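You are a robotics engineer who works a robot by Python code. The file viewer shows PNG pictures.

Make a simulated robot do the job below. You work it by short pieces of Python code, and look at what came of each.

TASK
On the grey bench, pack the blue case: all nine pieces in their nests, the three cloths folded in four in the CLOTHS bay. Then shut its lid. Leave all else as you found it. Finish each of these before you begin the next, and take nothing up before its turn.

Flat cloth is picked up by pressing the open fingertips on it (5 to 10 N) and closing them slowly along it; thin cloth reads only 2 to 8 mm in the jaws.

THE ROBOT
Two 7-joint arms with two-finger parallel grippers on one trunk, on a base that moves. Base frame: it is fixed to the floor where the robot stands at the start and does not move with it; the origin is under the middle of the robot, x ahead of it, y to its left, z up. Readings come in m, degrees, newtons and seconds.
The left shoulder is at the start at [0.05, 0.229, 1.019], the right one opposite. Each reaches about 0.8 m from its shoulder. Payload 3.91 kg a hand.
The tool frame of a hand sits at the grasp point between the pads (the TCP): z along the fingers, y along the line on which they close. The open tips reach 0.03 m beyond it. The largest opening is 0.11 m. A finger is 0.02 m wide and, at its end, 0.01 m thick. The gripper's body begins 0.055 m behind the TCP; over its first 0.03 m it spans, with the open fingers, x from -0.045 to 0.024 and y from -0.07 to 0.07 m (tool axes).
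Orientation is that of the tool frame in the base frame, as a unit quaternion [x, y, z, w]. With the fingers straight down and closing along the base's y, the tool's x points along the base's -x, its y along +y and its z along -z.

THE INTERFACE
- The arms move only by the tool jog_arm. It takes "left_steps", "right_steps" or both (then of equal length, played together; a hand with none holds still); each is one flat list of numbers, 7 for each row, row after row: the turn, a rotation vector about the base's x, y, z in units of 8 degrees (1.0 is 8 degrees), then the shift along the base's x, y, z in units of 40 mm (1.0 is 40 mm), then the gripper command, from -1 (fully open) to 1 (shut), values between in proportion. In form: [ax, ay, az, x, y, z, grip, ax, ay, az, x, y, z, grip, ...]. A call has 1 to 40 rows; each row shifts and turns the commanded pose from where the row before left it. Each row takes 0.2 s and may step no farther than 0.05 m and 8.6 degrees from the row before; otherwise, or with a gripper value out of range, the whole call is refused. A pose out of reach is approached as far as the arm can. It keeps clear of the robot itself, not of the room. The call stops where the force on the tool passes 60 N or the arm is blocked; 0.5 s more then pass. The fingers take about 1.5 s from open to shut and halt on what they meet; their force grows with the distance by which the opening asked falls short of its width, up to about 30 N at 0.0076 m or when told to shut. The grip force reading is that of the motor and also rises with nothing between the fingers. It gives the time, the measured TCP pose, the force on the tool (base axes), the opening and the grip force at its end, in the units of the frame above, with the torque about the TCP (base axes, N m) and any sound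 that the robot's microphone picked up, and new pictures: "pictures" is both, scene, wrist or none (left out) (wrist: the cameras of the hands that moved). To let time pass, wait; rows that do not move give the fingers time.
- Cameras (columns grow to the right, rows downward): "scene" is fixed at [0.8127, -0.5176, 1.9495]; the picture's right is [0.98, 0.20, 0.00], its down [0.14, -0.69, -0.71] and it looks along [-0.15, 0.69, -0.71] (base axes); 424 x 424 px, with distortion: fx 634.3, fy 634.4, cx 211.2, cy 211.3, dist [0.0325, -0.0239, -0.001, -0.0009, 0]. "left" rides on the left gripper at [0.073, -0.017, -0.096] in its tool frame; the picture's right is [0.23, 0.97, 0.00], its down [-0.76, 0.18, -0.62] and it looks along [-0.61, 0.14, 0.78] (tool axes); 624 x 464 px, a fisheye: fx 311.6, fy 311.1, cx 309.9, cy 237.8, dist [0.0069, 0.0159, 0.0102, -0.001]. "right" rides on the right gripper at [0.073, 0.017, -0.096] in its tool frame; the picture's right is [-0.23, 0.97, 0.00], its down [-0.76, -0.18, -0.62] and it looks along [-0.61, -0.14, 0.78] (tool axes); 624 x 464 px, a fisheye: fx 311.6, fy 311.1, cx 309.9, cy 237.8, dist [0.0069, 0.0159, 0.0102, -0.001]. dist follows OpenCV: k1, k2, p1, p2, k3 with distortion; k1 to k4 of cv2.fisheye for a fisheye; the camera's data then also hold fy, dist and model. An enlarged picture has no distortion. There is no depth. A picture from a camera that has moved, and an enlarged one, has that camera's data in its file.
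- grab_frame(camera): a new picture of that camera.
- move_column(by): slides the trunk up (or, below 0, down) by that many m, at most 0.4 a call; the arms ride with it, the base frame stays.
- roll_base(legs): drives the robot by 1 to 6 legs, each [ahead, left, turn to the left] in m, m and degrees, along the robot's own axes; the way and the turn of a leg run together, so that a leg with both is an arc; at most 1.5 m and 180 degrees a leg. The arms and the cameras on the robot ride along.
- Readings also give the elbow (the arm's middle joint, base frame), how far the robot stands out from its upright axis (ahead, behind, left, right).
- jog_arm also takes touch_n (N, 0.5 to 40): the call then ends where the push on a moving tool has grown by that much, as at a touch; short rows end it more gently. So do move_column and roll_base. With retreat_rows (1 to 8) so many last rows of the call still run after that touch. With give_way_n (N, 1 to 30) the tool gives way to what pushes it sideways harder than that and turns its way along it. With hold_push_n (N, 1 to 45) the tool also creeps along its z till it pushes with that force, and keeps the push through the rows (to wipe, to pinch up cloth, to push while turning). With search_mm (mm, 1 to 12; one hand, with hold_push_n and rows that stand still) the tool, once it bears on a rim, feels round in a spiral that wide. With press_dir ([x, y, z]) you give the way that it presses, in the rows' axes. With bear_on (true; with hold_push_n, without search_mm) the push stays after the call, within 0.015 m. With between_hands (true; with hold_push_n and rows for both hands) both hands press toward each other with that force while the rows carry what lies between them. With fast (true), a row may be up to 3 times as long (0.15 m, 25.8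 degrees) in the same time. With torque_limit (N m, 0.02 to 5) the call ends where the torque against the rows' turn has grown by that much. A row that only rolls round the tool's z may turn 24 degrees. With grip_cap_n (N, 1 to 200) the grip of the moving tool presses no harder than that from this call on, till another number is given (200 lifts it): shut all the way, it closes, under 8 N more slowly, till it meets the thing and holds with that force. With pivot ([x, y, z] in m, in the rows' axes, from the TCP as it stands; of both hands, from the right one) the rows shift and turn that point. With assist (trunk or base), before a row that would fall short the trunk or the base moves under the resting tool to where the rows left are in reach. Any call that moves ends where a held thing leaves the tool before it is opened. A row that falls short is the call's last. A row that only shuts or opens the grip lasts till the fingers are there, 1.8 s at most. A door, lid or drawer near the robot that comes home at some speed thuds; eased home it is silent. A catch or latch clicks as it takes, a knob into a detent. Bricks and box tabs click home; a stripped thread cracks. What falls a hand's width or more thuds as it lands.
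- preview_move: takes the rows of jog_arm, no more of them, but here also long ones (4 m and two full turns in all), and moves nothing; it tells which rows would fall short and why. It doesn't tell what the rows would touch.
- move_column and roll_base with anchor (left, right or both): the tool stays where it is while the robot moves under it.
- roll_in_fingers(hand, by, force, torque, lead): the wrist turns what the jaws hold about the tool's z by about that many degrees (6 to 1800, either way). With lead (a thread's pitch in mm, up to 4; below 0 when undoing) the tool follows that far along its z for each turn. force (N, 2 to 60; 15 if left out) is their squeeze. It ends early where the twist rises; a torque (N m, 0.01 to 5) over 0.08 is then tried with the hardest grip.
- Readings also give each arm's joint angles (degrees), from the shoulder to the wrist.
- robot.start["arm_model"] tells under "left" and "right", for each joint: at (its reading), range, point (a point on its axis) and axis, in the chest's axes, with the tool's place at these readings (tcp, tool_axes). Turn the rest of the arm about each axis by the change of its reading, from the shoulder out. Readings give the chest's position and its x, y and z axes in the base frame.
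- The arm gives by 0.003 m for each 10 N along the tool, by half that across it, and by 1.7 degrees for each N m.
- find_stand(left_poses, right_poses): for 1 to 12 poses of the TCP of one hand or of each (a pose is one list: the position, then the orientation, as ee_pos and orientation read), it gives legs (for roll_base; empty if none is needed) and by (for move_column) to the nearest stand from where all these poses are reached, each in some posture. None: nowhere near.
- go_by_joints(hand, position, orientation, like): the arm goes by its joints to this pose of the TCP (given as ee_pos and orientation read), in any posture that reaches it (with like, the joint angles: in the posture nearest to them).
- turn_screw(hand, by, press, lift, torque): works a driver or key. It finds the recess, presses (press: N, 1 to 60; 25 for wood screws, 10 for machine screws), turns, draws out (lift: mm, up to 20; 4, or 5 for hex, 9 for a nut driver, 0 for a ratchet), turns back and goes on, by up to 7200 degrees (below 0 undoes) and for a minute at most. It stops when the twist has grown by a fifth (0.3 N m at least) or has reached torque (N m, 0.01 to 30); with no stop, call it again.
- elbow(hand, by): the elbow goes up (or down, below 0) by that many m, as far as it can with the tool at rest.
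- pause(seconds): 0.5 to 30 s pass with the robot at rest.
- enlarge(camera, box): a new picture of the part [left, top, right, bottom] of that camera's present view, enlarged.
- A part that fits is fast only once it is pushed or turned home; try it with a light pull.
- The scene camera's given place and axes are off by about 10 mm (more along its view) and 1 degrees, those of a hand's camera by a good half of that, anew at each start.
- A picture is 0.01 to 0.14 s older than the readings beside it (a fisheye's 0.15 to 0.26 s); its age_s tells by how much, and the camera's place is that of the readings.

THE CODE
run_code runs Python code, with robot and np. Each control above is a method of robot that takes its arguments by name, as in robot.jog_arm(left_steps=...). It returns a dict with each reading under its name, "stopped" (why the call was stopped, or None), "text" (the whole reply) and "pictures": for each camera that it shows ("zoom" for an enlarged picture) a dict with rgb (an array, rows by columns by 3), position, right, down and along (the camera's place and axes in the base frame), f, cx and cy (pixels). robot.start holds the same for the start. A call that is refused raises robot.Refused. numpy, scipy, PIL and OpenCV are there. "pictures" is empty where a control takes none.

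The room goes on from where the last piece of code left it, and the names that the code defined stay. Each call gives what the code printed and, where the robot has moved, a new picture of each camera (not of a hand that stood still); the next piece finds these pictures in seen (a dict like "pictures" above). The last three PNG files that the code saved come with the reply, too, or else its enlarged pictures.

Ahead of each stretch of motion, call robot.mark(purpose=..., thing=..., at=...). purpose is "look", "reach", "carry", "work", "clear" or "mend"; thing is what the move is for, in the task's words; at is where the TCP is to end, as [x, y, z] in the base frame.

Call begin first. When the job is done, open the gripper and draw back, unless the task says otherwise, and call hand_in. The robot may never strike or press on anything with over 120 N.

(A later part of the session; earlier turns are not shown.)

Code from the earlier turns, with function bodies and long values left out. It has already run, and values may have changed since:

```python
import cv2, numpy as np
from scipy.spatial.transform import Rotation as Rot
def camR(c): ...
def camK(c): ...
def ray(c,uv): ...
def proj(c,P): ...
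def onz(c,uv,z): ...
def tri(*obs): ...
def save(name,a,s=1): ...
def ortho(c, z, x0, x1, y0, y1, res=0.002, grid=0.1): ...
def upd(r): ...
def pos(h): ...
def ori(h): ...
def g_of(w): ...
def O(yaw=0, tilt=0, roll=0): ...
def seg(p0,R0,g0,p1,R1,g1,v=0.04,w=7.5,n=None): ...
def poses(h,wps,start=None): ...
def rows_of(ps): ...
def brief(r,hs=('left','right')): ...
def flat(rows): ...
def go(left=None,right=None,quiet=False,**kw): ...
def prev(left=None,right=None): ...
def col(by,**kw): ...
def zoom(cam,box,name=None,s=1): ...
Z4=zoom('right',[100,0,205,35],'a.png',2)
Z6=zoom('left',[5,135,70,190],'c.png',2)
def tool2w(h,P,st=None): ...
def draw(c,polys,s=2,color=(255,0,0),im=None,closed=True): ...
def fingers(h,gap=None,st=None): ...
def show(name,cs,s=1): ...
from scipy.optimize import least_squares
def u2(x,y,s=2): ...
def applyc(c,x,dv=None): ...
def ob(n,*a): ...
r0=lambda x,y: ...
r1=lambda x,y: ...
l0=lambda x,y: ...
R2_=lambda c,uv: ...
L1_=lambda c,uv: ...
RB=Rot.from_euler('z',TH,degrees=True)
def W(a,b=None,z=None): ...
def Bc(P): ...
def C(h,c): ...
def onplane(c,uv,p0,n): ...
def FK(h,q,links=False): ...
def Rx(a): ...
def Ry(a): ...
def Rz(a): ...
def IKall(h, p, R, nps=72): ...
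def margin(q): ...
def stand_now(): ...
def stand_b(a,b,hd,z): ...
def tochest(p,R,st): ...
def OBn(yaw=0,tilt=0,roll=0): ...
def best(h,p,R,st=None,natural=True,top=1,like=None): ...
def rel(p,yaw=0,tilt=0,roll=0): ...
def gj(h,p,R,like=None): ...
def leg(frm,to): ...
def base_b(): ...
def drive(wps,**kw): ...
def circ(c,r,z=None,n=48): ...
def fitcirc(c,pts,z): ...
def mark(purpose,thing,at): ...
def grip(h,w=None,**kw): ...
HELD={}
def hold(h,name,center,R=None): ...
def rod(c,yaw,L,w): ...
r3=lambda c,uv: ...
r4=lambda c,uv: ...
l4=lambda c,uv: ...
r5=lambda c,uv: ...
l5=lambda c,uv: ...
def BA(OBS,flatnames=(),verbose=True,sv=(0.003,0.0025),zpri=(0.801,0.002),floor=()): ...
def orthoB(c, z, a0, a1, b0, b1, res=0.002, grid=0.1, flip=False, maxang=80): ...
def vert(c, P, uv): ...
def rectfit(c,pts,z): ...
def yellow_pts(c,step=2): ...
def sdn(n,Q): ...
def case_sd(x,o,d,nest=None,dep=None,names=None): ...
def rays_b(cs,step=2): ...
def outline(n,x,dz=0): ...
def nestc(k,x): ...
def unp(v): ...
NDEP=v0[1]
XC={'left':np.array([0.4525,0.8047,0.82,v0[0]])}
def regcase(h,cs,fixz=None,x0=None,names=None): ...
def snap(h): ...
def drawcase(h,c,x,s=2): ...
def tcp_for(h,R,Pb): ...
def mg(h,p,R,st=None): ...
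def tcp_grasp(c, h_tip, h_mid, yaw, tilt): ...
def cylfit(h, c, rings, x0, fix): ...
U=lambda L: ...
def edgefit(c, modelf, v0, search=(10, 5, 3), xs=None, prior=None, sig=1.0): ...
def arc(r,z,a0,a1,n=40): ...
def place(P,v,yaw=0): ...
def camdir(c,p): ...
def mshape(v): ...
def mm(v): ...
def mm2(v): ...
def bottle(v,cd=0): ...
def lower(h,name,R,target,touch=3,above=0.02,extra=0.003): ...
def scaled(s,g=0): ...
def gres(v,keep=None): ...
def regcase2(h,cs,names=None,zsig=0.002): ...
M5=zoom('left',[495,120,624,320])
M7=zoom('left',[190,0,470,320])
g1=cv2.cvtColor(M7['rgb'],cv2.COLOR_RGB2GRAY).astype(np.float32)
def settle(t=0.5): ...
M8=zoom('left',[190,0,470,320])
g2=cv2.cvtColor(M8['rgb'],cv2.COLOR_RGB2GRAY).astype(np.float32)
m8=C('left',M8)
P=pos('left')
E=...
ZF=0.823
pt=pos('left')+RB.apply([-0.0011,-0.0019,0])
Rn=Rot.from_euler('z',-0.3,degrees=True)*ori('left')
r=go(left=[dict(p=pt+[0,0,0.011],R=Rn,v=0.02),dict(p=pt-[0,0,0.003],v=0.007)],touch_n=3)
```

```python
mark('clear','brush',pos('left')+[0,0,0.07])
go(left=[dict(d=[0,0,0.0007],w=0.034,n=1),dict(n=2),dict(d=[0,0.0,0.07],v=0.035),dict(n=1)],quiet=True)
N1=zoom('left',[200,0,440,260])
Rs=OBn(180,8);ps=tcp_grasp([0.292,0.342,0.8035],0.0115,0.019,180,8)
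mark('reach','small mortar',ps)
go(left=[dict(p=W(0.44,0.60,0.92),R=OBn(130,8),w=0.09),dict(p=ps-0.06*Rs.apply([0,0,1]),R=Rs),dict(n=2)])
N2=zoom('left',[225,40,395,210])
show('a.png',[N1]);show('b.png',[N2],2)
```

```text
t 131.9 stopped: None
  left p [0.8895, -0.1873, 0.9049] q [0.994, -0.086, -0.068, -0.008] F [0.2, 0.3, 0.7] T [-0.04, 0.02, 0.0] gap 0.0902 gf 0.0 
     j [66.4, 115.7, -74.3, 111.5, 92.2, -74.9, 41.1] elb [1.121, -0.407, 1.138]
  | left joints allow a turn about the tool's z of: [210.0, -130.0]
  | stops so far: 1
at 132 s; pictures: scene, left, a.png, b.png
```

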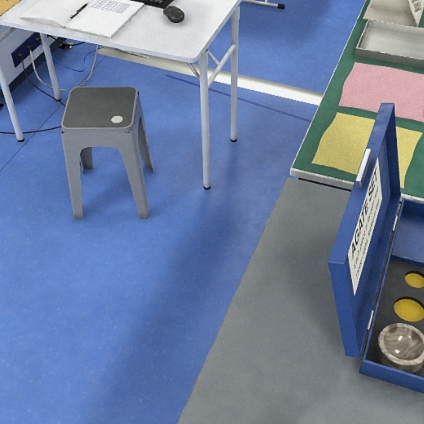

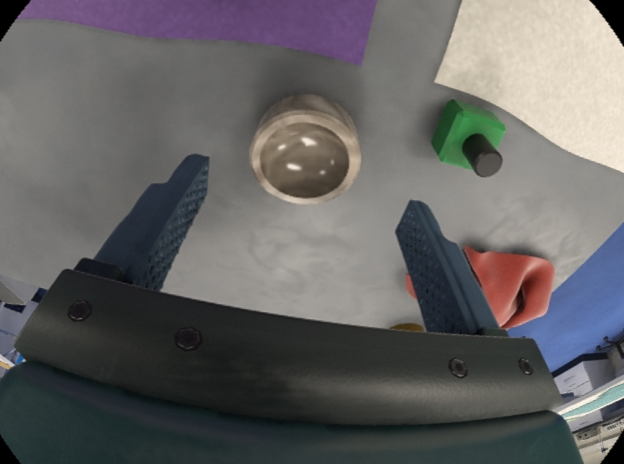

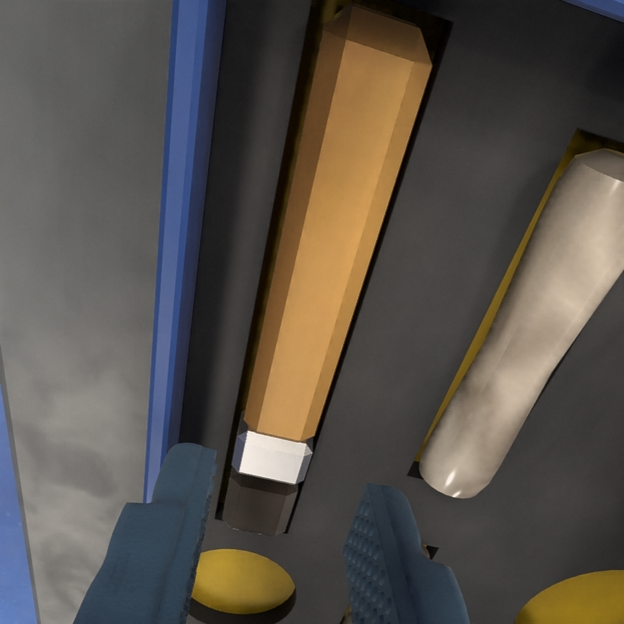

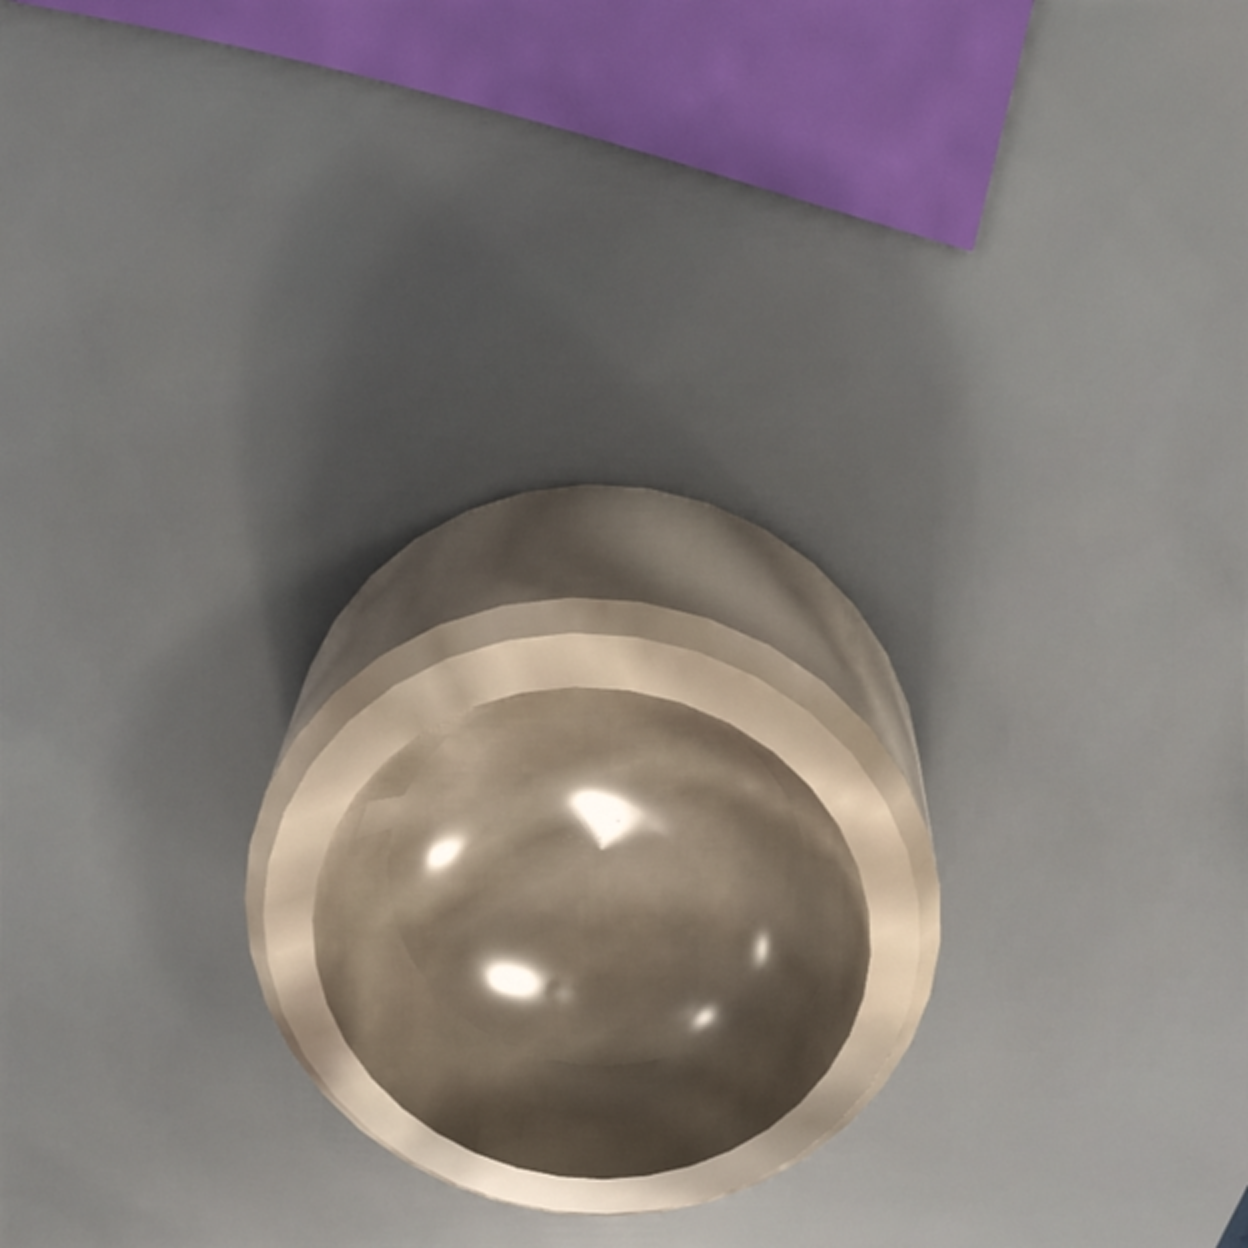

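```python
rg=[(U([(333,622),(368,578),(412,541),(466,511),(525,492),(585,485),(648,489),(710,504),(765,529),(815,565),(856,607),(888,657)]),'r',None),
(U([(313,920),(335,820),(400,750),(475,705),(575,687),(680,700),(780,755),(845,840),(871,940),(845,1040),(770,1125),(680,1168),(600,1178),(500,1160),(400,1100),(335,1010)]),'ri','h'),
(U([(263,900),(290,795),(375,700),(460,653),(570,633),(690,648),(830,730),(905,850)]),'rt','h')]
fs=cylfit('left',N2,rg,dict(a=0.29,b=0.34,z=0.8035,r=0.032,ri=0.025,rt=0.03,h=0.026),['z'])
N3=zoom('left',[420,85,520,190]);N4=zoom('left',[395,225,575,345])
cs=np.array([fs['a'],fs['b'],fs['z']]);ps=tcp_grasp(cs,0.0115,0.019,180,8)
mark('reach','small mortar',ps)
go(left=[dict(p=ps-0.03*Rs.apply([0,0,1]),R=Rs,v=0.03,w=0.085),dict(p=ps,v=0.015)],quiet=True)
grip('left',grip_cap_n=25)
hold('left','small mortar',W(cs))
def smm(v,cd): return [place(arc(fs['r'],0,-55,55),v,cd),place(arc(fs['ri'],fs['h'],0,360,80),v,cd),place(arc(fs['rt'],fs['h'],-70,70),v,cd)]
N5=zoom('left',[215,85,415,285]);c=C('left',N5);cd=camdir(c,cs)
v=edgefit(c,lambda w:smm(w,cd),np.r_[cs],search=(8,5,3))
show('a.png',[draw(c,smm(v,cd),1,closed=False)]);show('b.png',[N3],2)
```

```text
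{'a': 0.288, 'b': 0.3429, 'z': 0.8035, 'r': 0.0324, 'ri': 0.0259, 'rt': 0.0305, 'h': 0.0269} rms 0.00013
t 134.3 stopped: None
  left p [0.8779, -0.1835, 0.8455] q [0.994, -0.083, -0.071, -0.002] F [0.6, -0.5, 0.5] T [0.05, 0.08, 0.0] gap 0.0633 gf 23.4 
     j [62.8, 111.1, -81.6, 108.2, 87.8, -65.1, 43.3] elb [1.1001, -0.3929, 1.1311]
  | left joints allow a turn about the tool's z of: [210.0, -130.0]
  | stops so far: 1
[0.0027 0.0003 0.042 ]
edgefit [0.2876 0.3425 0.8037] ok 160 / 160 med px 0.49
at 134 s; pictures: scene, left, a.png, b.png
```

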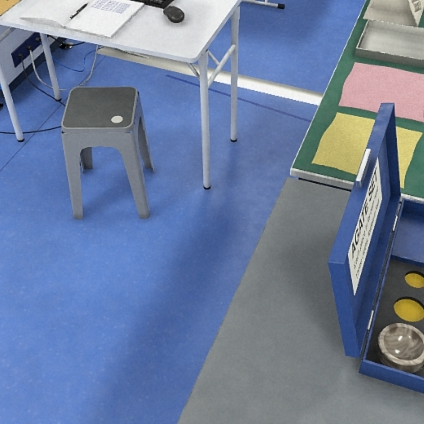

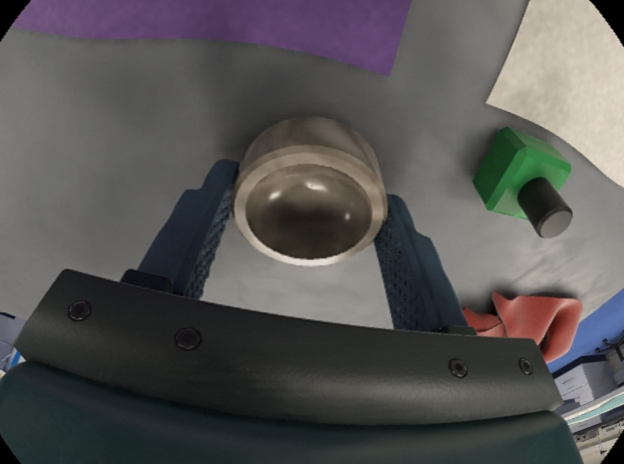

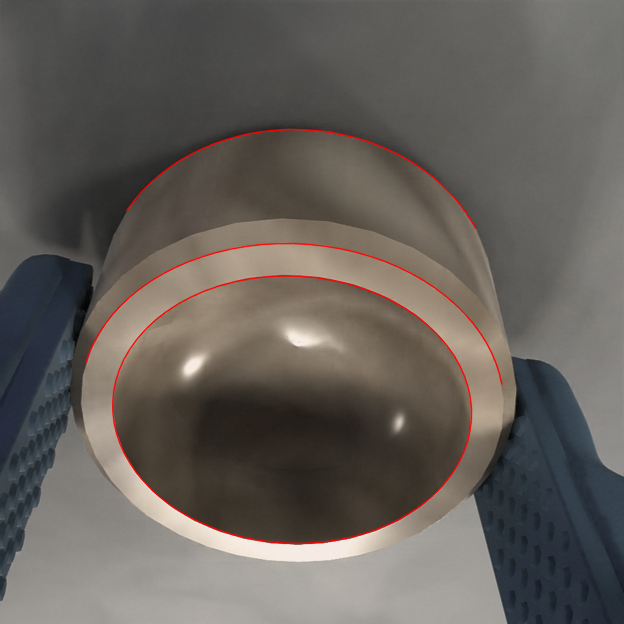

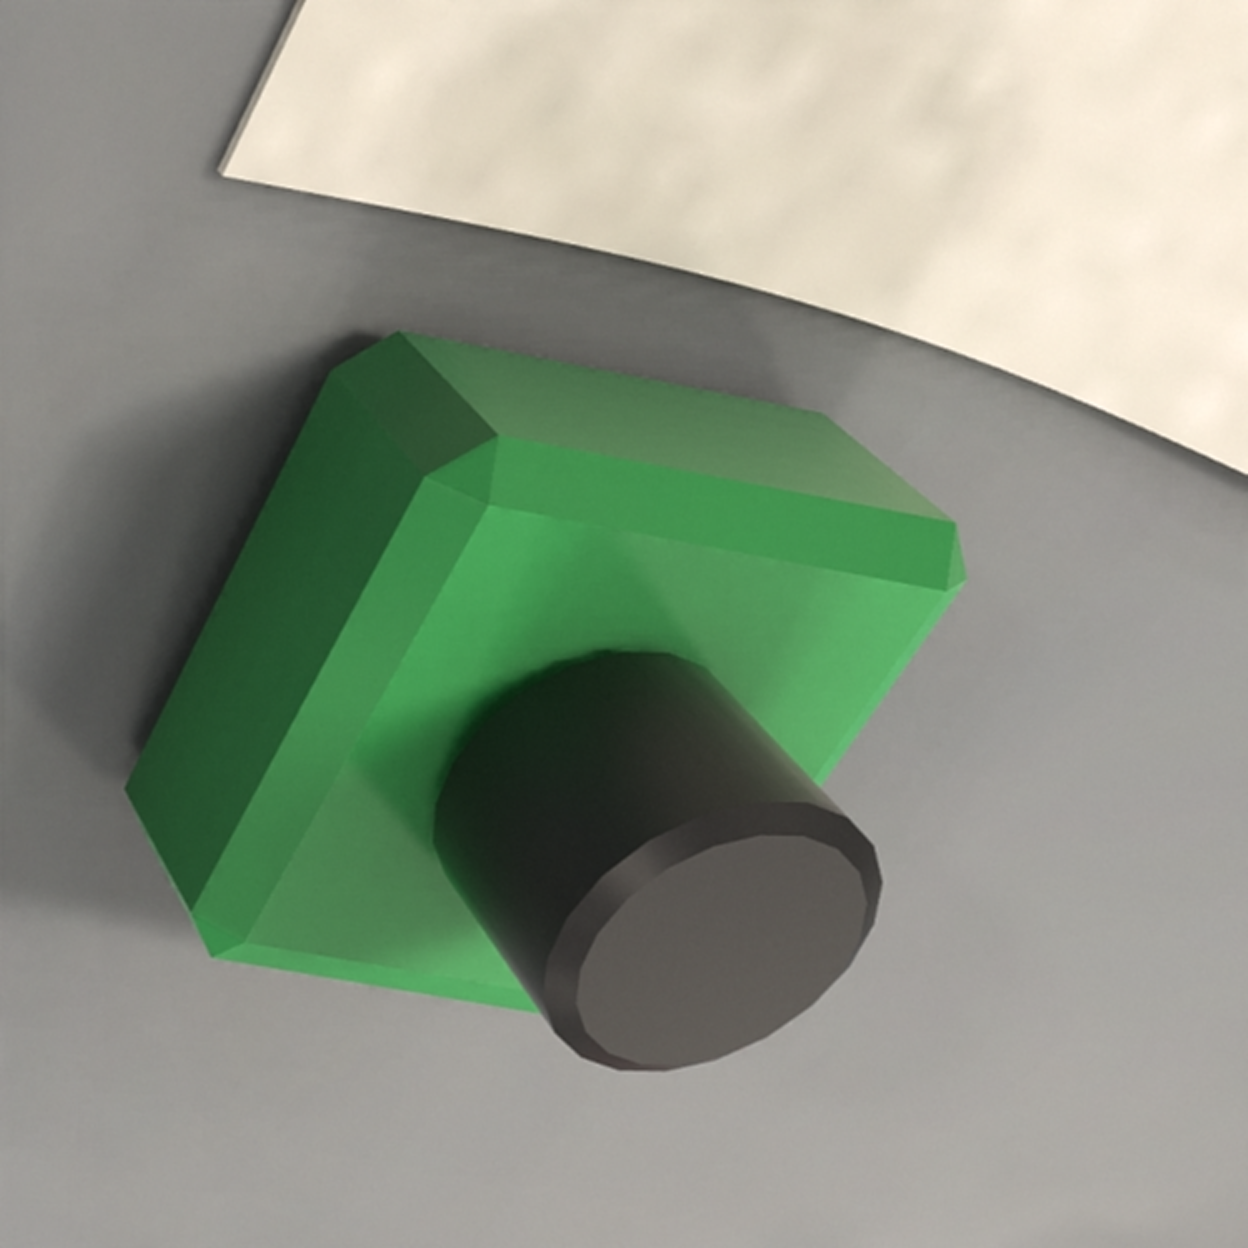

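```python
hold('left','small mortar',W(v))
x=XC['left']; Rn=OBn(140,8); n=nestc('smortar',x)
pt=tcp_for('left',Rn,n+[0,0,-NDEP]);print(Bc(pt))
mark('carry','small mortar',pt)
L=[dict(d=[0.003,0.005,0.04],v=0.025),dict(p=W(0.37,0.56,0.925),R=OBn(165,8)),dict(p=W(0.41,0.72,0.93),R=OBn(150,8)),dict(p=pt+[0.012,-0.025,0.07],R=Rn),dict(p=pt+[0,0,0.032],v=0.02),dict(n=2)]
go(left=L)
O1=zoom('left',[215,60,415,285]);c=C('left',O1)
b0=Bc(pos('left')+ori('left').apply(HELD['left']['off']));cd=camdir(c,b0)
v=edgefit(c,lambda w:smm(w,cd),np.r_[b0,0,0],search=(8,5,3),xs=[.001,.001,.001,1,1]);print(b0)
w=edgefit(c,lambda w:[place(arc(w[2],0,-68,68,70),[w[0],w[1],ZF],cd)],[n[0],n[1],0.0336],search=(14,6,3),prior=np.array([.01,.01,.002]));print(n)
save('a.png',draw(c,smm(v,cd)+[W(circ([w[0],w[1],ZF],w[2]))],2,closed=False))
```

```text
[0.0023 0.0007 0.0419]
[0.3594 0.9083 0.8552]
t 139.1 stopped: None
  left p [1.0405, 0.3613, 0.8869] q [0.904, -0.421, -0.061, -0.031] F [0.7, 0.1, -0.8] T [-0.03, 0.09, 0.02] gap 0.0633 gf 23.5 
     j [80.1, 17.8, -72.7, 61.8, 69.5, -92.1, 44.6] elb [1.0498, 0.0419, 1.0391]
  | left joints allow a turn about the tool's z of: [210.0, -130.0]
  | stops so far: 1
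edgefit [ 0.3563  0.9098  0.8453  0.4392 -0.4415] ok 157 / 160 med px 0.26
[0.3558 0.9099 0.8451]
edgefit [0.3586 0.9082 0.033 ] ok 69 / 70 med px 0.33
[0.3563 0.9101 0.8228]
at 139 s; pictures: scene, left, a.png
```

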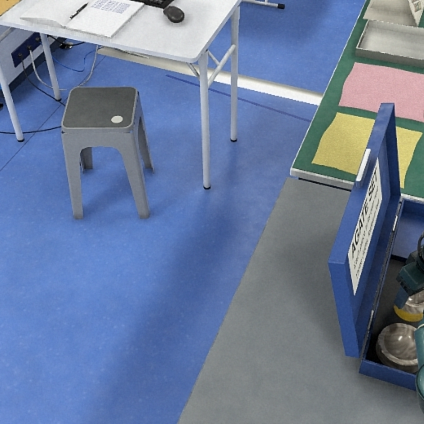

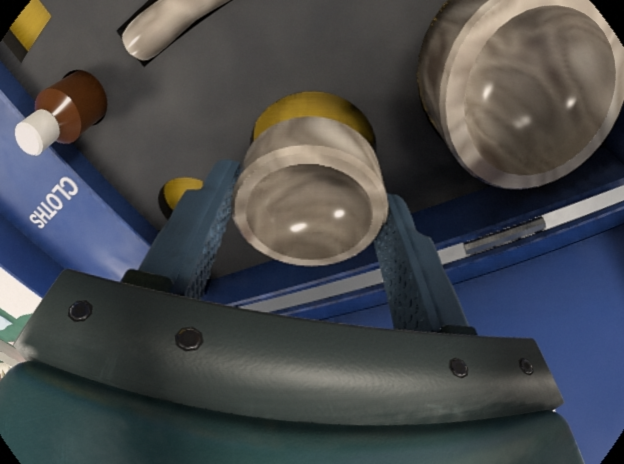

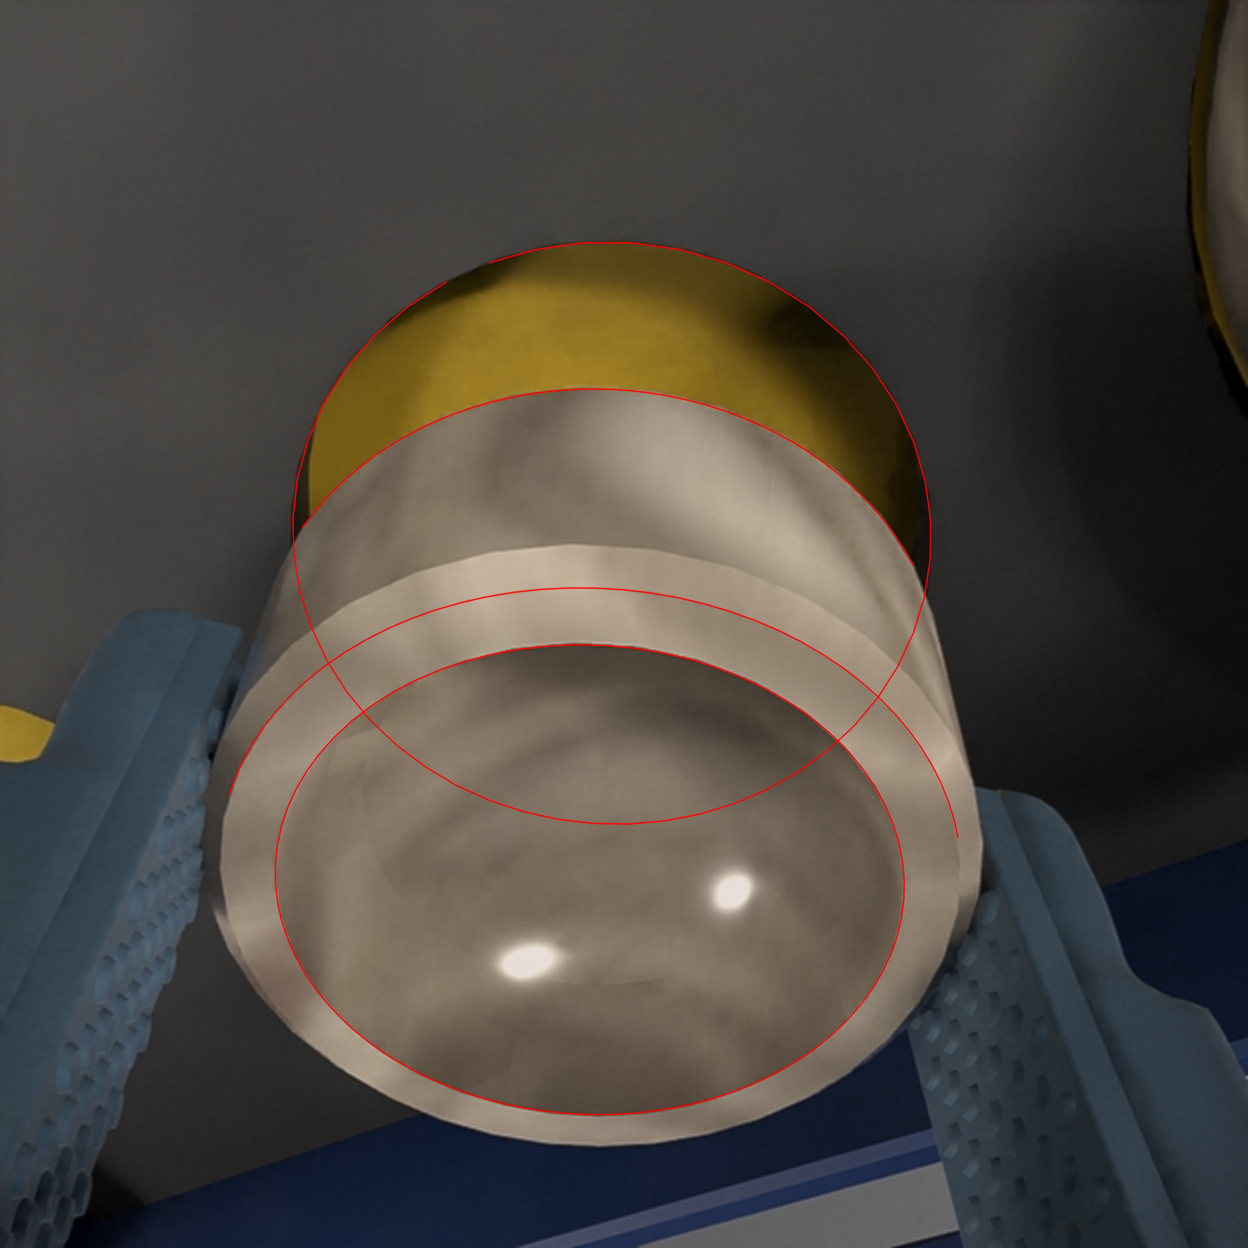

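```python
hold('left','small mortar',W(v[:3]))
lower('left','small mortar',Rn,[0.3573,0.9091,0.8125],touch=4,above=0.018,extra=0.004)
settle()
O2=zoom('left',[215,85,415,285],'a.png')
```

```text
[0.0026 0.0004 0.0416]
t 141.3 stopped: stopped in row 4 (left hand): the force on the tool changed by as much as was asked; the commanded pose now lies on the row's line, as far along as the tool got
  left p [1.0413, 0.3604, 0.8546] q [0.904, -0.421, -0.064, -0.03] F [0.2, -0.4, 0.9] T [0.01, -0.01, 0.0] gap 0.0633 gf 23.3 
     j [77.0, 17.7, -73.4, 61.7, 67.4, -89.2, 44.8] elb [1.0518, 0.0399, 1.0231]
  | left joints allow a turn about the tool's z of: [220.0, -130.0]
  | stops so far: 1
  | stopped in row 4 (left hand): the force on the tool changed by as much as was asked; the commanded pose now lies on the row's line, as far along as the tool got
base of piece [0.357  0.9091 0.813 ]
at 142 s; pictures: scene, left, a.png
```

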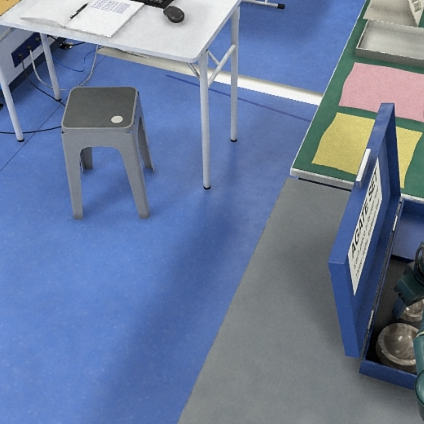

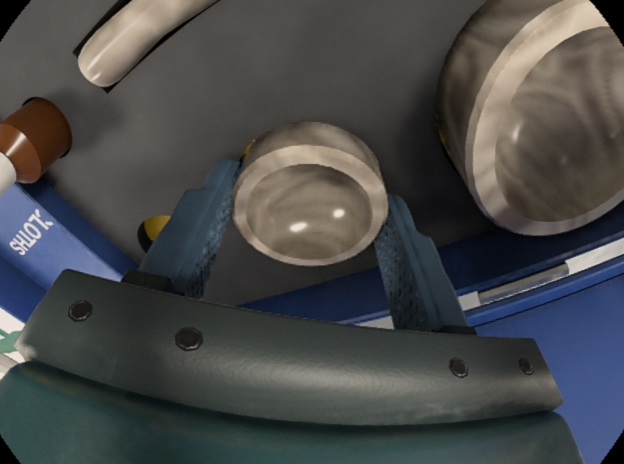

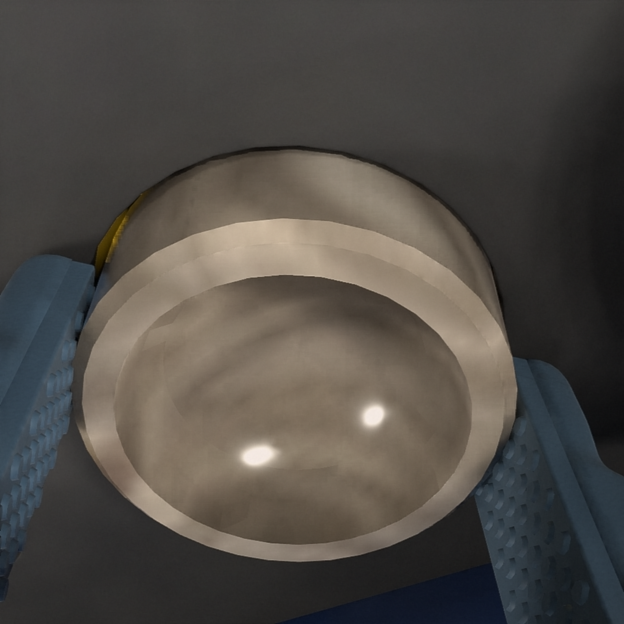

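```python
mark('clear','small mortar',pos('left')+[0,0,0.07])
go(left=[dict(d=[0,0,0.0005],w=0.075,n=1),dict(n=1),dict(d=[0.004,-0.004,0.07],v=0.035)],quiet=True)
O3=snap('left')
def gmodel(p):
    w,c,H,Hk=p['w'],p['c'],p['H'],p['Hk'];i=w-c
    return {'t1':[i,i,H],'t2':[i,-i,H],'t3':[-i,i,H],'t4':[-i,-i,H],'f1b':[w,i,c],'f2b':[w,-i,c],'f1t':[w,i,H-c],'f2t':[w,-i,H-c],'s1b':[i,w,c],'s3b':[-i,w,c],'s1t':[i,w,H-c],'s3t':[-i,w,H-c],'r2t':[i,-w,H-c],'r2b':[i,-w,c],'k':[0,0,Hk]}
def gfit(h,c,obs,p0,fix):
    c=C(h,c);names=[k for k in p0 if k not in fix]
    def res(v):
        p=dict(p0);p.update(zip(names,v));M=gmodel(p)
        P=place(np.array([M[k] for k in obs]),[p['a'],p['b'],p['z']],p['yaw'])
        return (proj(c,P)-np.array(list(obs.values()))).ravel()
    s=least_squares(res,[p0[k] for k in names],x_scale=[1 if k=='yaw' else 0.001 for k in names]);p=dict(p0);p.update(zip(names,s.x))
    print({k:round(float(v),4) for k,v in p.items()},'rms px',np.sqrt(np.mean(s.fun**2)).round(2));return p
obsG={k:u2(*v) for k,v in dict(t1=(490,504),t2=(947,591),t3=(243,943),f1b=(400,331),f2b=(822,413),f1t=(497,434),f2t=(953,521),s1b=(332,370),s3b=(125,789),s1t=(427,474),s3t=(193,915),k=(721,950)).items()}
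pg=gfit('left',N3,obsG,dict(a=0.32,b=0.25,z=0.8035,yaw=0,w=0.0175,c=0.003,H=0.02,Hk=0.042),['z'])
print('knob r',fitcirc(C('left',N3),U([(545,980),(560,915),(610,865),(680,822),(760,802),(810,803),(850,820),(875,848),(882,885)]),0.8035+pg['Hk']-0.0012))
# sieve from the brush view
show('a.png',[M5],2)
```

```text
{'a': 0.3276, 'b': 0.2486, 'z': 0.8035, 'yaw': 3.8754, 'w': 0.0179, 'c': 0.0029, 'H': 0.0236, 'Hk': 0.0454} rms px 1.16
knob r (array([0.3277, 0.2488]), np.float64(0.009), np.float64(0.0001))
at 143 s; pictures: scene, left, a.png
```

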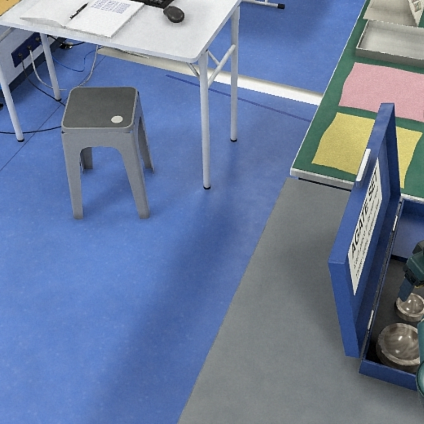

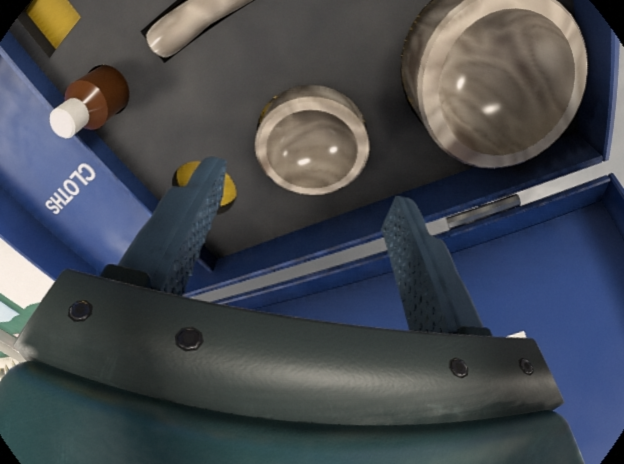

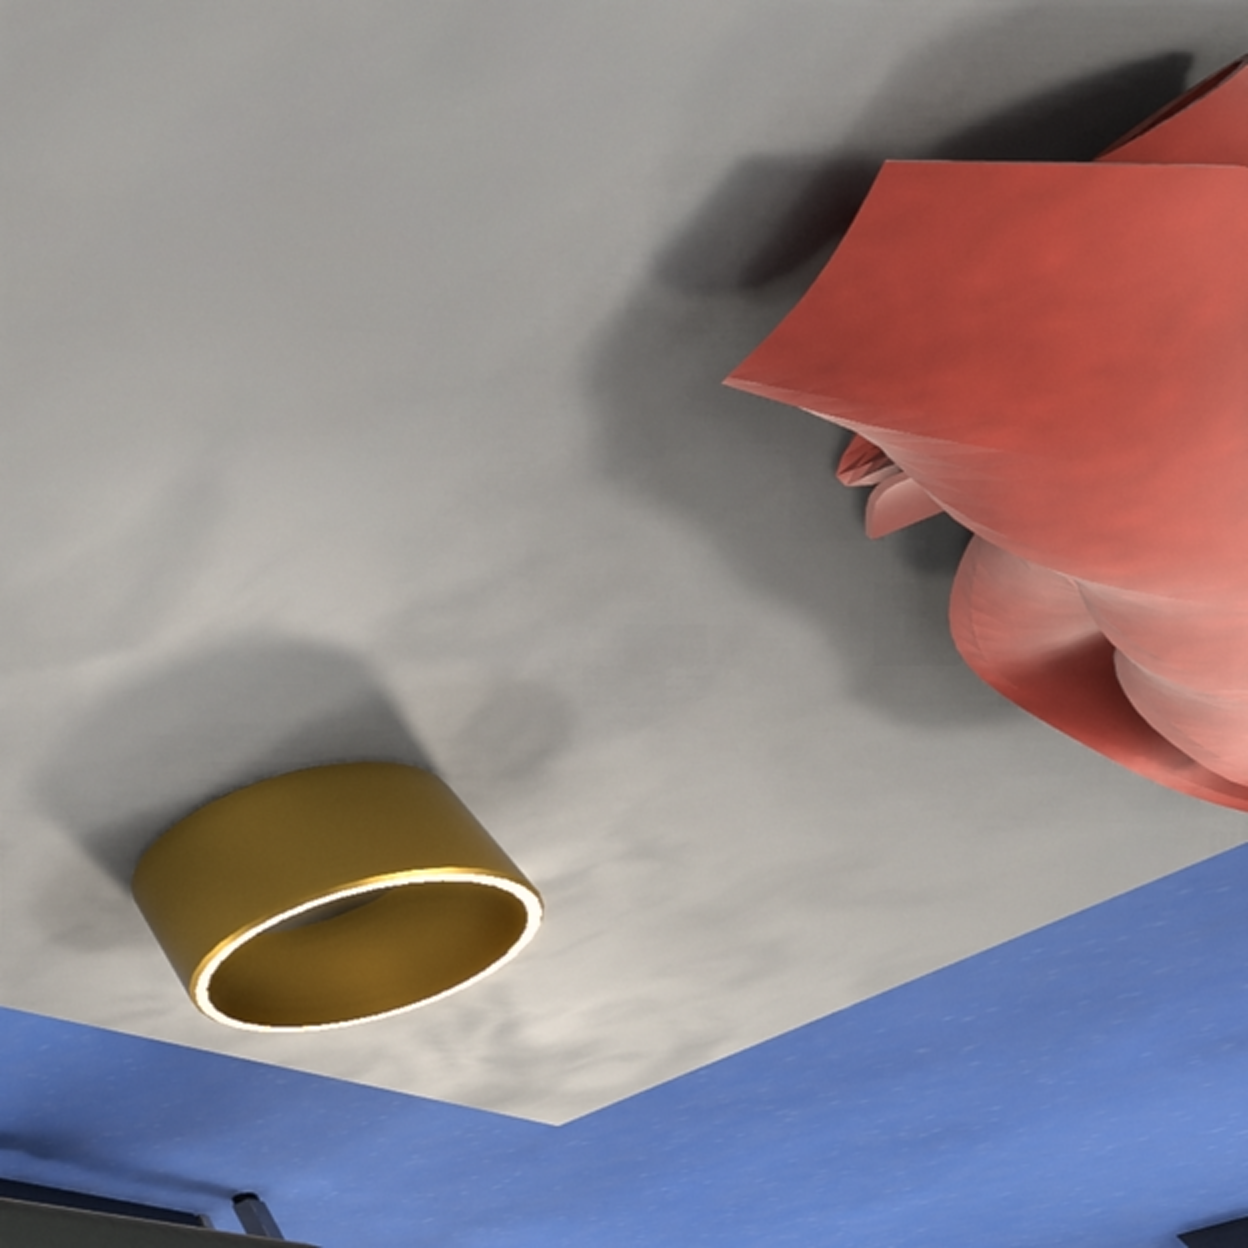

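```python
rg=[(U([(133,880),(150,845),(200,806),(270,777),(340,764),(400,764),(432,775)]),'r',None),
(U([(208,993),(235,958),(300,917),(380,889),(450,881),(505,889),(527,915),(505,953),(440,993),(360,1018),(280,1027),(225,1017)]),'ri','h')]
fv=cylfit('left',M5,rg,dict(a=0.06,b=0.166,z=0.805,r=0.0265,ri=0.024,h=0.026),['z'])
for t in(26,28,30,32,35):
    p=tcp_grasp([fv['a'],fv['b'],0.805],0.010,0.020,204,t); print(t,Bc(p),best('left',p,OBn(204,t)))
    for y in(150,165,180):
        p=tcp_grasp([0.5185,0.939,0.8135],0.010,0.020,y,t); print('    nest',y,best('left',p,OBn(y,t)))
cr=C('left',N4);show('a.png',[N4])
print('red heights',[ (n,Bc(tri((C('right',Z4),u2(*a)),(C('left',Z6),u2(*b)))[0])) for n,a,b in[('peak',(480,337),(470,545)),('flap',(1088,363),(1076,741))]])
```

```text
{'a': 0.0635, 'b': 0.1669, 'z': 0.805, 'r': 0.0259, 'ri': 0.0239, 'h': 0.0262} rms 0.00052
26 [0.073  0.1711 0.8463] [(26, array([ 29.,  72.,   3.,  34.,  47., -68.,  15.]), array([0.44, 0.27, 1.01]))]
    nest 150 [(31, array([  90.,    8., -101.,   89.,   64.,  -82.,   99.]), array([0.45, 0.64, 1.08]))]
    nest 165 [(26, array([  92.,    3., -103.,   83.,   69.,  -86.,  111.]), array([0.47, 0.66, 1.09]))]
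    nest 180 [(22, array([  90.,   -1., -101.,   76.,   71.,  -92.,  121.]), array([0.48, 0.67, 1.08]))]
28 [0.0738 0.1714 0.8462] [(30, array([ 22.,  71.,  12.,  38.,  44., -68.,  17.]), array([0.45, 0.27, 1.  ]))]
    nest 150 [(31, array([  90.,    8., -101.,   90.,   61.,  -83.,  100.]), array([0.45, 0.64, 1.08]))]
    nest 165 [(26, array([  91.,    3., -103.,   84.,   66.,  -87.,  113.]), array([0.47, 0.66, 1.09]))]
    nest 180 [(21, array([  90.,   -2., -101.,   76., -112.,   94.,  -58.]), array([0.49, 0.68, 1.08]))]
30 [0.0746 0.1718 0.846 ] [(34, array([ 16.,  69.,  18.,  42.,  42., -68.,  18.]), array([0.46, 0.26, 0.99]))]
    nest 150 [(31, array([  89.,    8., -101.,   91.,   59.,  -84.,  102.]), array([0.45, 0.64, 1.08]))]
    nest 165 [(25, array([  91.,    2., -103.,   85.,   64.,  -89.,  114.]), array([0.47, 0.66, 1.08]))]
    nest 180 [(20, array([  92.,   -3., -105.,   76.,   70.,  -92.,  124.]), array([0.49, 0.68, 1.09]))]
32 [0.0753 0.1721 0.8457] [(38, array([ 11.,  68.,  23.,  46.,  39., -67.,  20.]), array([0.46, 0.26, 0.98]))]
    nest 150 [(30, array([  89.,    8., -101.,   92.,   56.,  -85.,  103.]), array([0.45, 0.64, 1.07]))]
    nest 165 [(25, array([  90.,    2., -103.,   85.,   62.,  -90.,  115.]), array([0.47, 0.66, 1.08]))]
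    nest 180 [(19, array([  91.,   -4., -105.,   76.,   68.,  -94.,  125.]), array([0.49, 0.68, 1.09]))]
35 [0.0765 0.1727 0.8453] [(43, array([  6.,  66.,  29.,  51.,  36., -66.,  21.]), array([0.47, 0.25, 0.97]))]
    nest 150 [(30, array([  91.,    7., -105.,   94.,   56.,  -83.,  107.]), array([0.45, 0.64, 1.09]))]
    nest 165 [(24, array([  92.,    1., -107.,   86.,   62.,  -89.,  118.]), array([0.48, 0.67, 1.09]))]
    nest 180 [(18, array([  90.,   -5., -105.,   76.,   65.,  -96.,  126.]), array([0.5 , 0.69, 1.08]))]
red heights [('peak', array([0.146 , 0.097 , 0.8316])), ('flap', array([0.1693, 0.2094, 0.8025]))]
at 143 s; pictures: a.png
```

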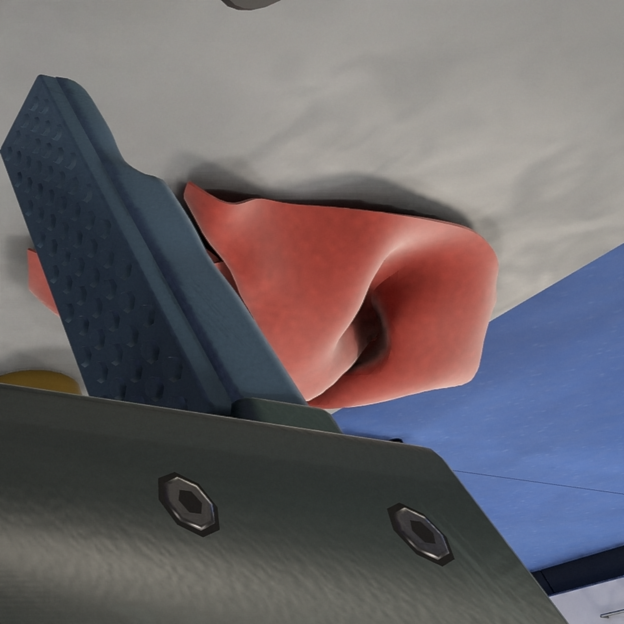

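```python
Rv=OBn(204,28);pv=tcp_grasp([0.0625,0.1665,0.805],0.010,0.020,204,28)
mark('reach','sieve',pv)
L=[dict(p=W(0.40,0.70,0.93),R=OBn(155,12),w=0.08),dict(p=W(0.27,0.42,0.93),R=OBn(183,22)),dict(p=pv+[0,0,0.045]-0.025*Rv.apply([0,0,1]),R=Rv),dict(n=2)]
prev(L);go(left=L)
P1=zoom('left',[235,70,385,220],'a.png',2)
```

```text
24 rows: every row is in reach
t 148.5 stopped: None
  left p [0.643, -0.3131, 0.9131] q [0.963, 0.119, -0.241, 0.027] F [0.3, 0.1, 0.4] T [0.02, 0.04, -0.02] gap 0.0802 gf 0.0 
     j [63.0, 90.4, -64.5, 46.3, 79.3, -63.3, 26.5] elb [1.029, -0.3209, 1.0861]
  | left joints allow a turn about the tool's z of: [190.0, -140.0]
  | stops so far: 1
at 149 s; pictures: scene, left, a.png
```

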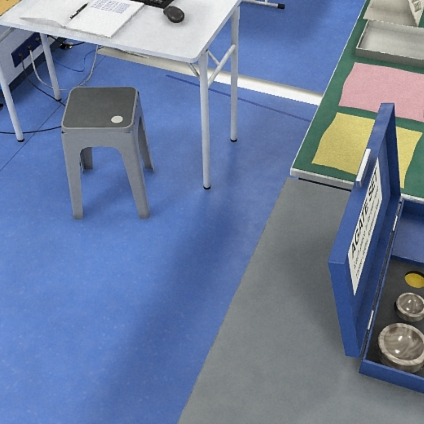

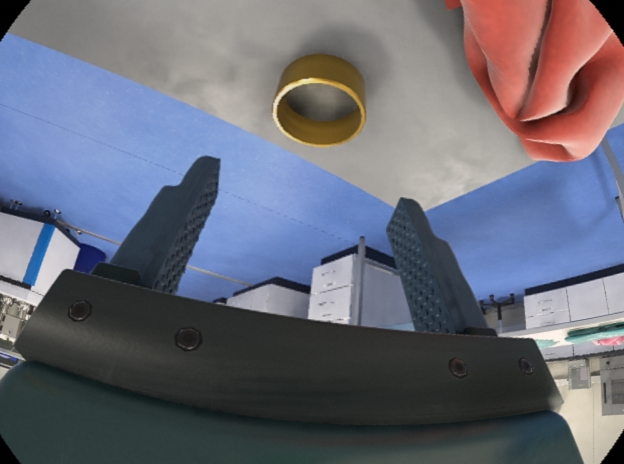

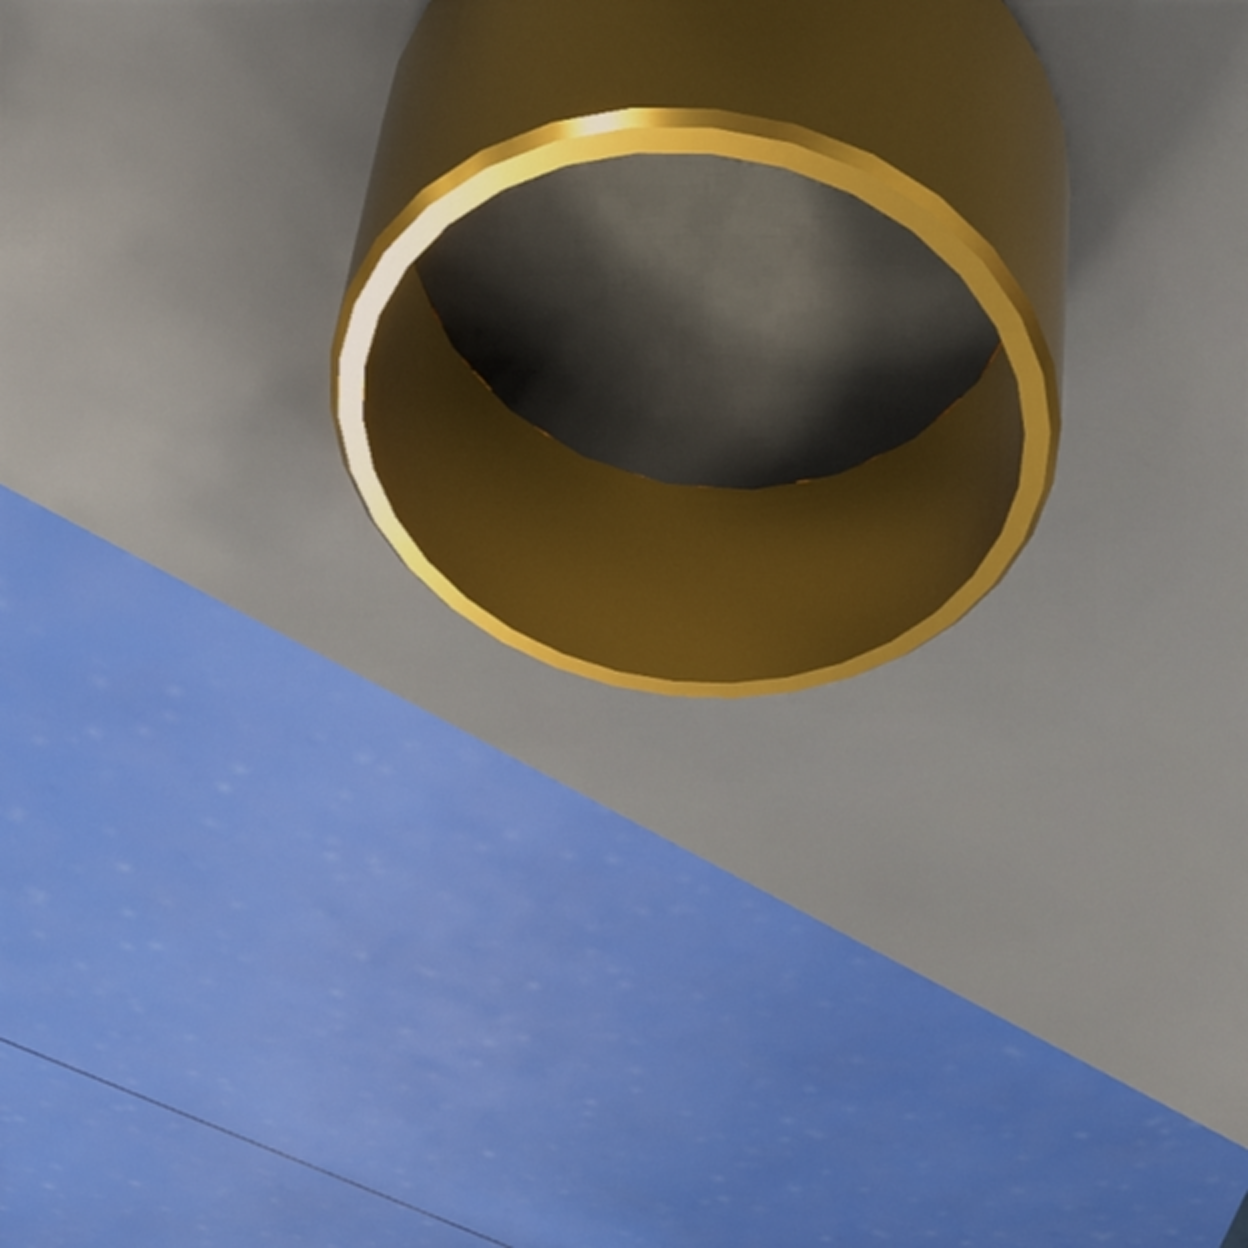

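```python
P2=zoom('left',[255,40,385,160]);P3=zoom('left',[430,0,624,180])
rg=[(U([(363,393),(378,320),(440,238),(500,192),(565,166),(635,153),(710,155),(780,168),(850,196),(915,237),(965,285),(1003,345),(1022,430),(1008,510),(950,598),(890,640),(820,670),(740,683),(650,677),(560,652),(470,598),(400,520)]),'ri','h'),
(U([(332,380),(345,298),(375,240),(420,192),(475,150),(545,123),(625,108),(710,109),(795,124),(872,155),(940,200),(995,255),(1035,320),(1058,390)]),'r','h2')]
fv=cylfit('left',P1,rg,dict(a=0.06,b=0.166,z=0.805,r=0.0265,ri=0.024,h=0.026,h2=0.025),['z','r'])
def svm(v,cd,p=None):
    p=p or fv
    return [place(arc(p['r'],0,-55,55),v,cd),place(arc(p['ri'],p['h'],0,360,80),v,cd),place(arc(p['r'],p['h2'],-80,80),v,cd)]
c=C('left',P2);cd=camdir(c,np.array([fv['a'],fv['b'],0.805]))
def f_(w):
    p=dict(fv,ri=w[3],h=w[4],h2=w[5]);return svm(w[:3],cd,p)
w=edgefit(c,f_,[fv['a'],fv['b'],fv['z'],fv['ri'],fv['h'],fv['h2']],search=(12,5,2))
fv.update(a=w[0],b=w[1],z=w[2],ri=w[3],h=w[4],h2=w[5])
show('a.png',[draw(c,f_(w),1,closed=False),P3])
```

```text
{'a': 0.064, 'b': 0.1675, 'z': 0.805, 'r': 0.0265, 'ri': 0.0241, 'h': 0.0247, 'h2': 0.0236} rms 0.0001
edgefit [0.0639 0.1674 0.8045 0.0241 0.025  0.024 ] ok 148 / 160 med px 0.38
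at 149 s; pictures: a.png
```

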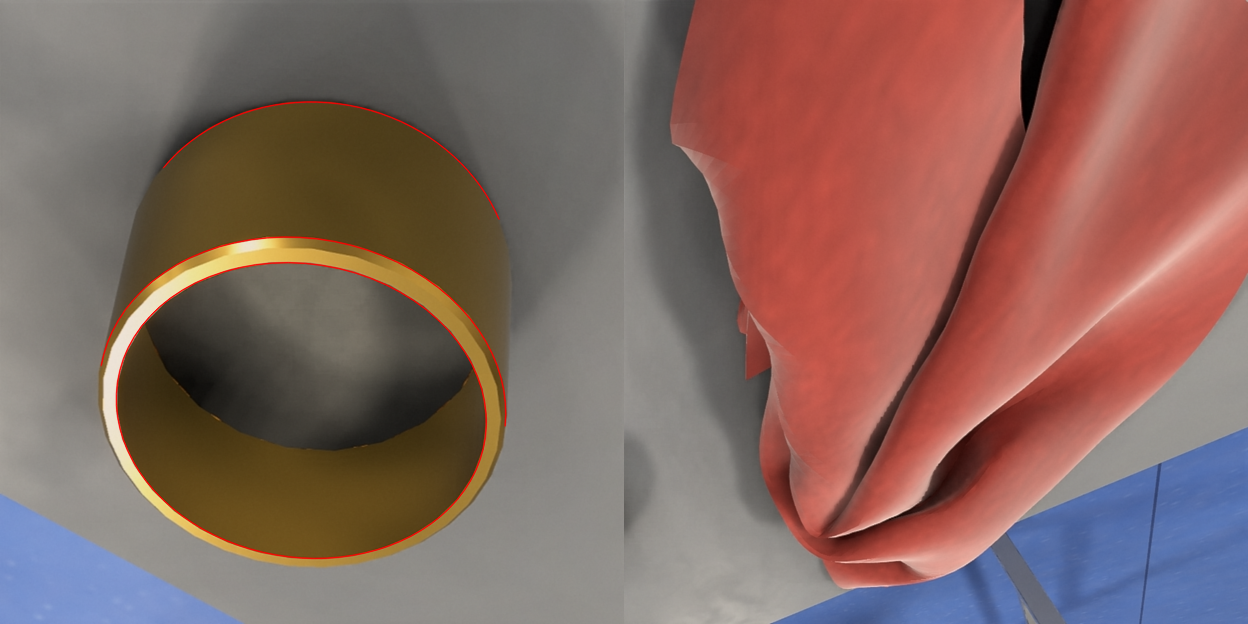

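```python
cv_=np.array([0.0639,0.1674,0.8045]);pv=tcp_grasp(cv_,0.008,0.018,204,28)
mark('reach','sieve',pv)
go(left=[dict(p=pv+[0,0,0.025]-0.008*Rv.apply([0,0,1]),R=Rv,v=0.025,w=0.075),dict(p=pv,v=0.014),dict(n=1)])
P4=snap('left')
grip('left',grip_cap_n=12)
c=C('left',zoom('left',[225,95,405,275]));cd=camdir(c,cv_)
v=edgefit(c,lambda w:svm(w,cd),np.r_[cv_,0,0],search=(12,6,3),xs=[.001,.001,.001,1,1])
hold('left','sieve',W(v[:3]))
save('a.png',draw(c,svm(v,cd),1,closed=False))
```

```text
t 150.0 stopped: None
  left p [0.6355, -0.3155, 0.8441] q [0.962, 0.123, -0.24, 0.033] F [0.4, 0.1, 0.8] T [0.02, 0.04, -0.02] gap 0.0752 gf 0.1 
     j [55.0, 84.8, -68.9, 38.2, 87.3, -53.3, 24.8] elb [1.0169, -0.3001, 1.0649]
  | left joints allow a turn about the tool's z of: [190.0, -140.0]
  | stops so far: 1
t 151.8 stopped: None
  left p [0.6355, -0.3155, 0.8441] q [0.962, 0.123, -0.24, 0.033] F [0.6, 0.0, 0.7] T [0.01, 0.06, -0.02] gap 0.0528 gf 10.4 
     j [55.0, 84.9, -68.9, 38.3, 87.3, -53.2, 24.8] elb [1.0178, -0.3001, 1.0649]
  | left joints allow a turn about the tool's z of: [190.0, -140.0]
  | stops so far: 1
edgefit [0.064  0.1669 0.8037 0.3356 0.1453] ok 158 / 160 med px 0.28
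[0.0084 0.0001 0.0413]
at 152 s; pictures: scene, left, a.png
```

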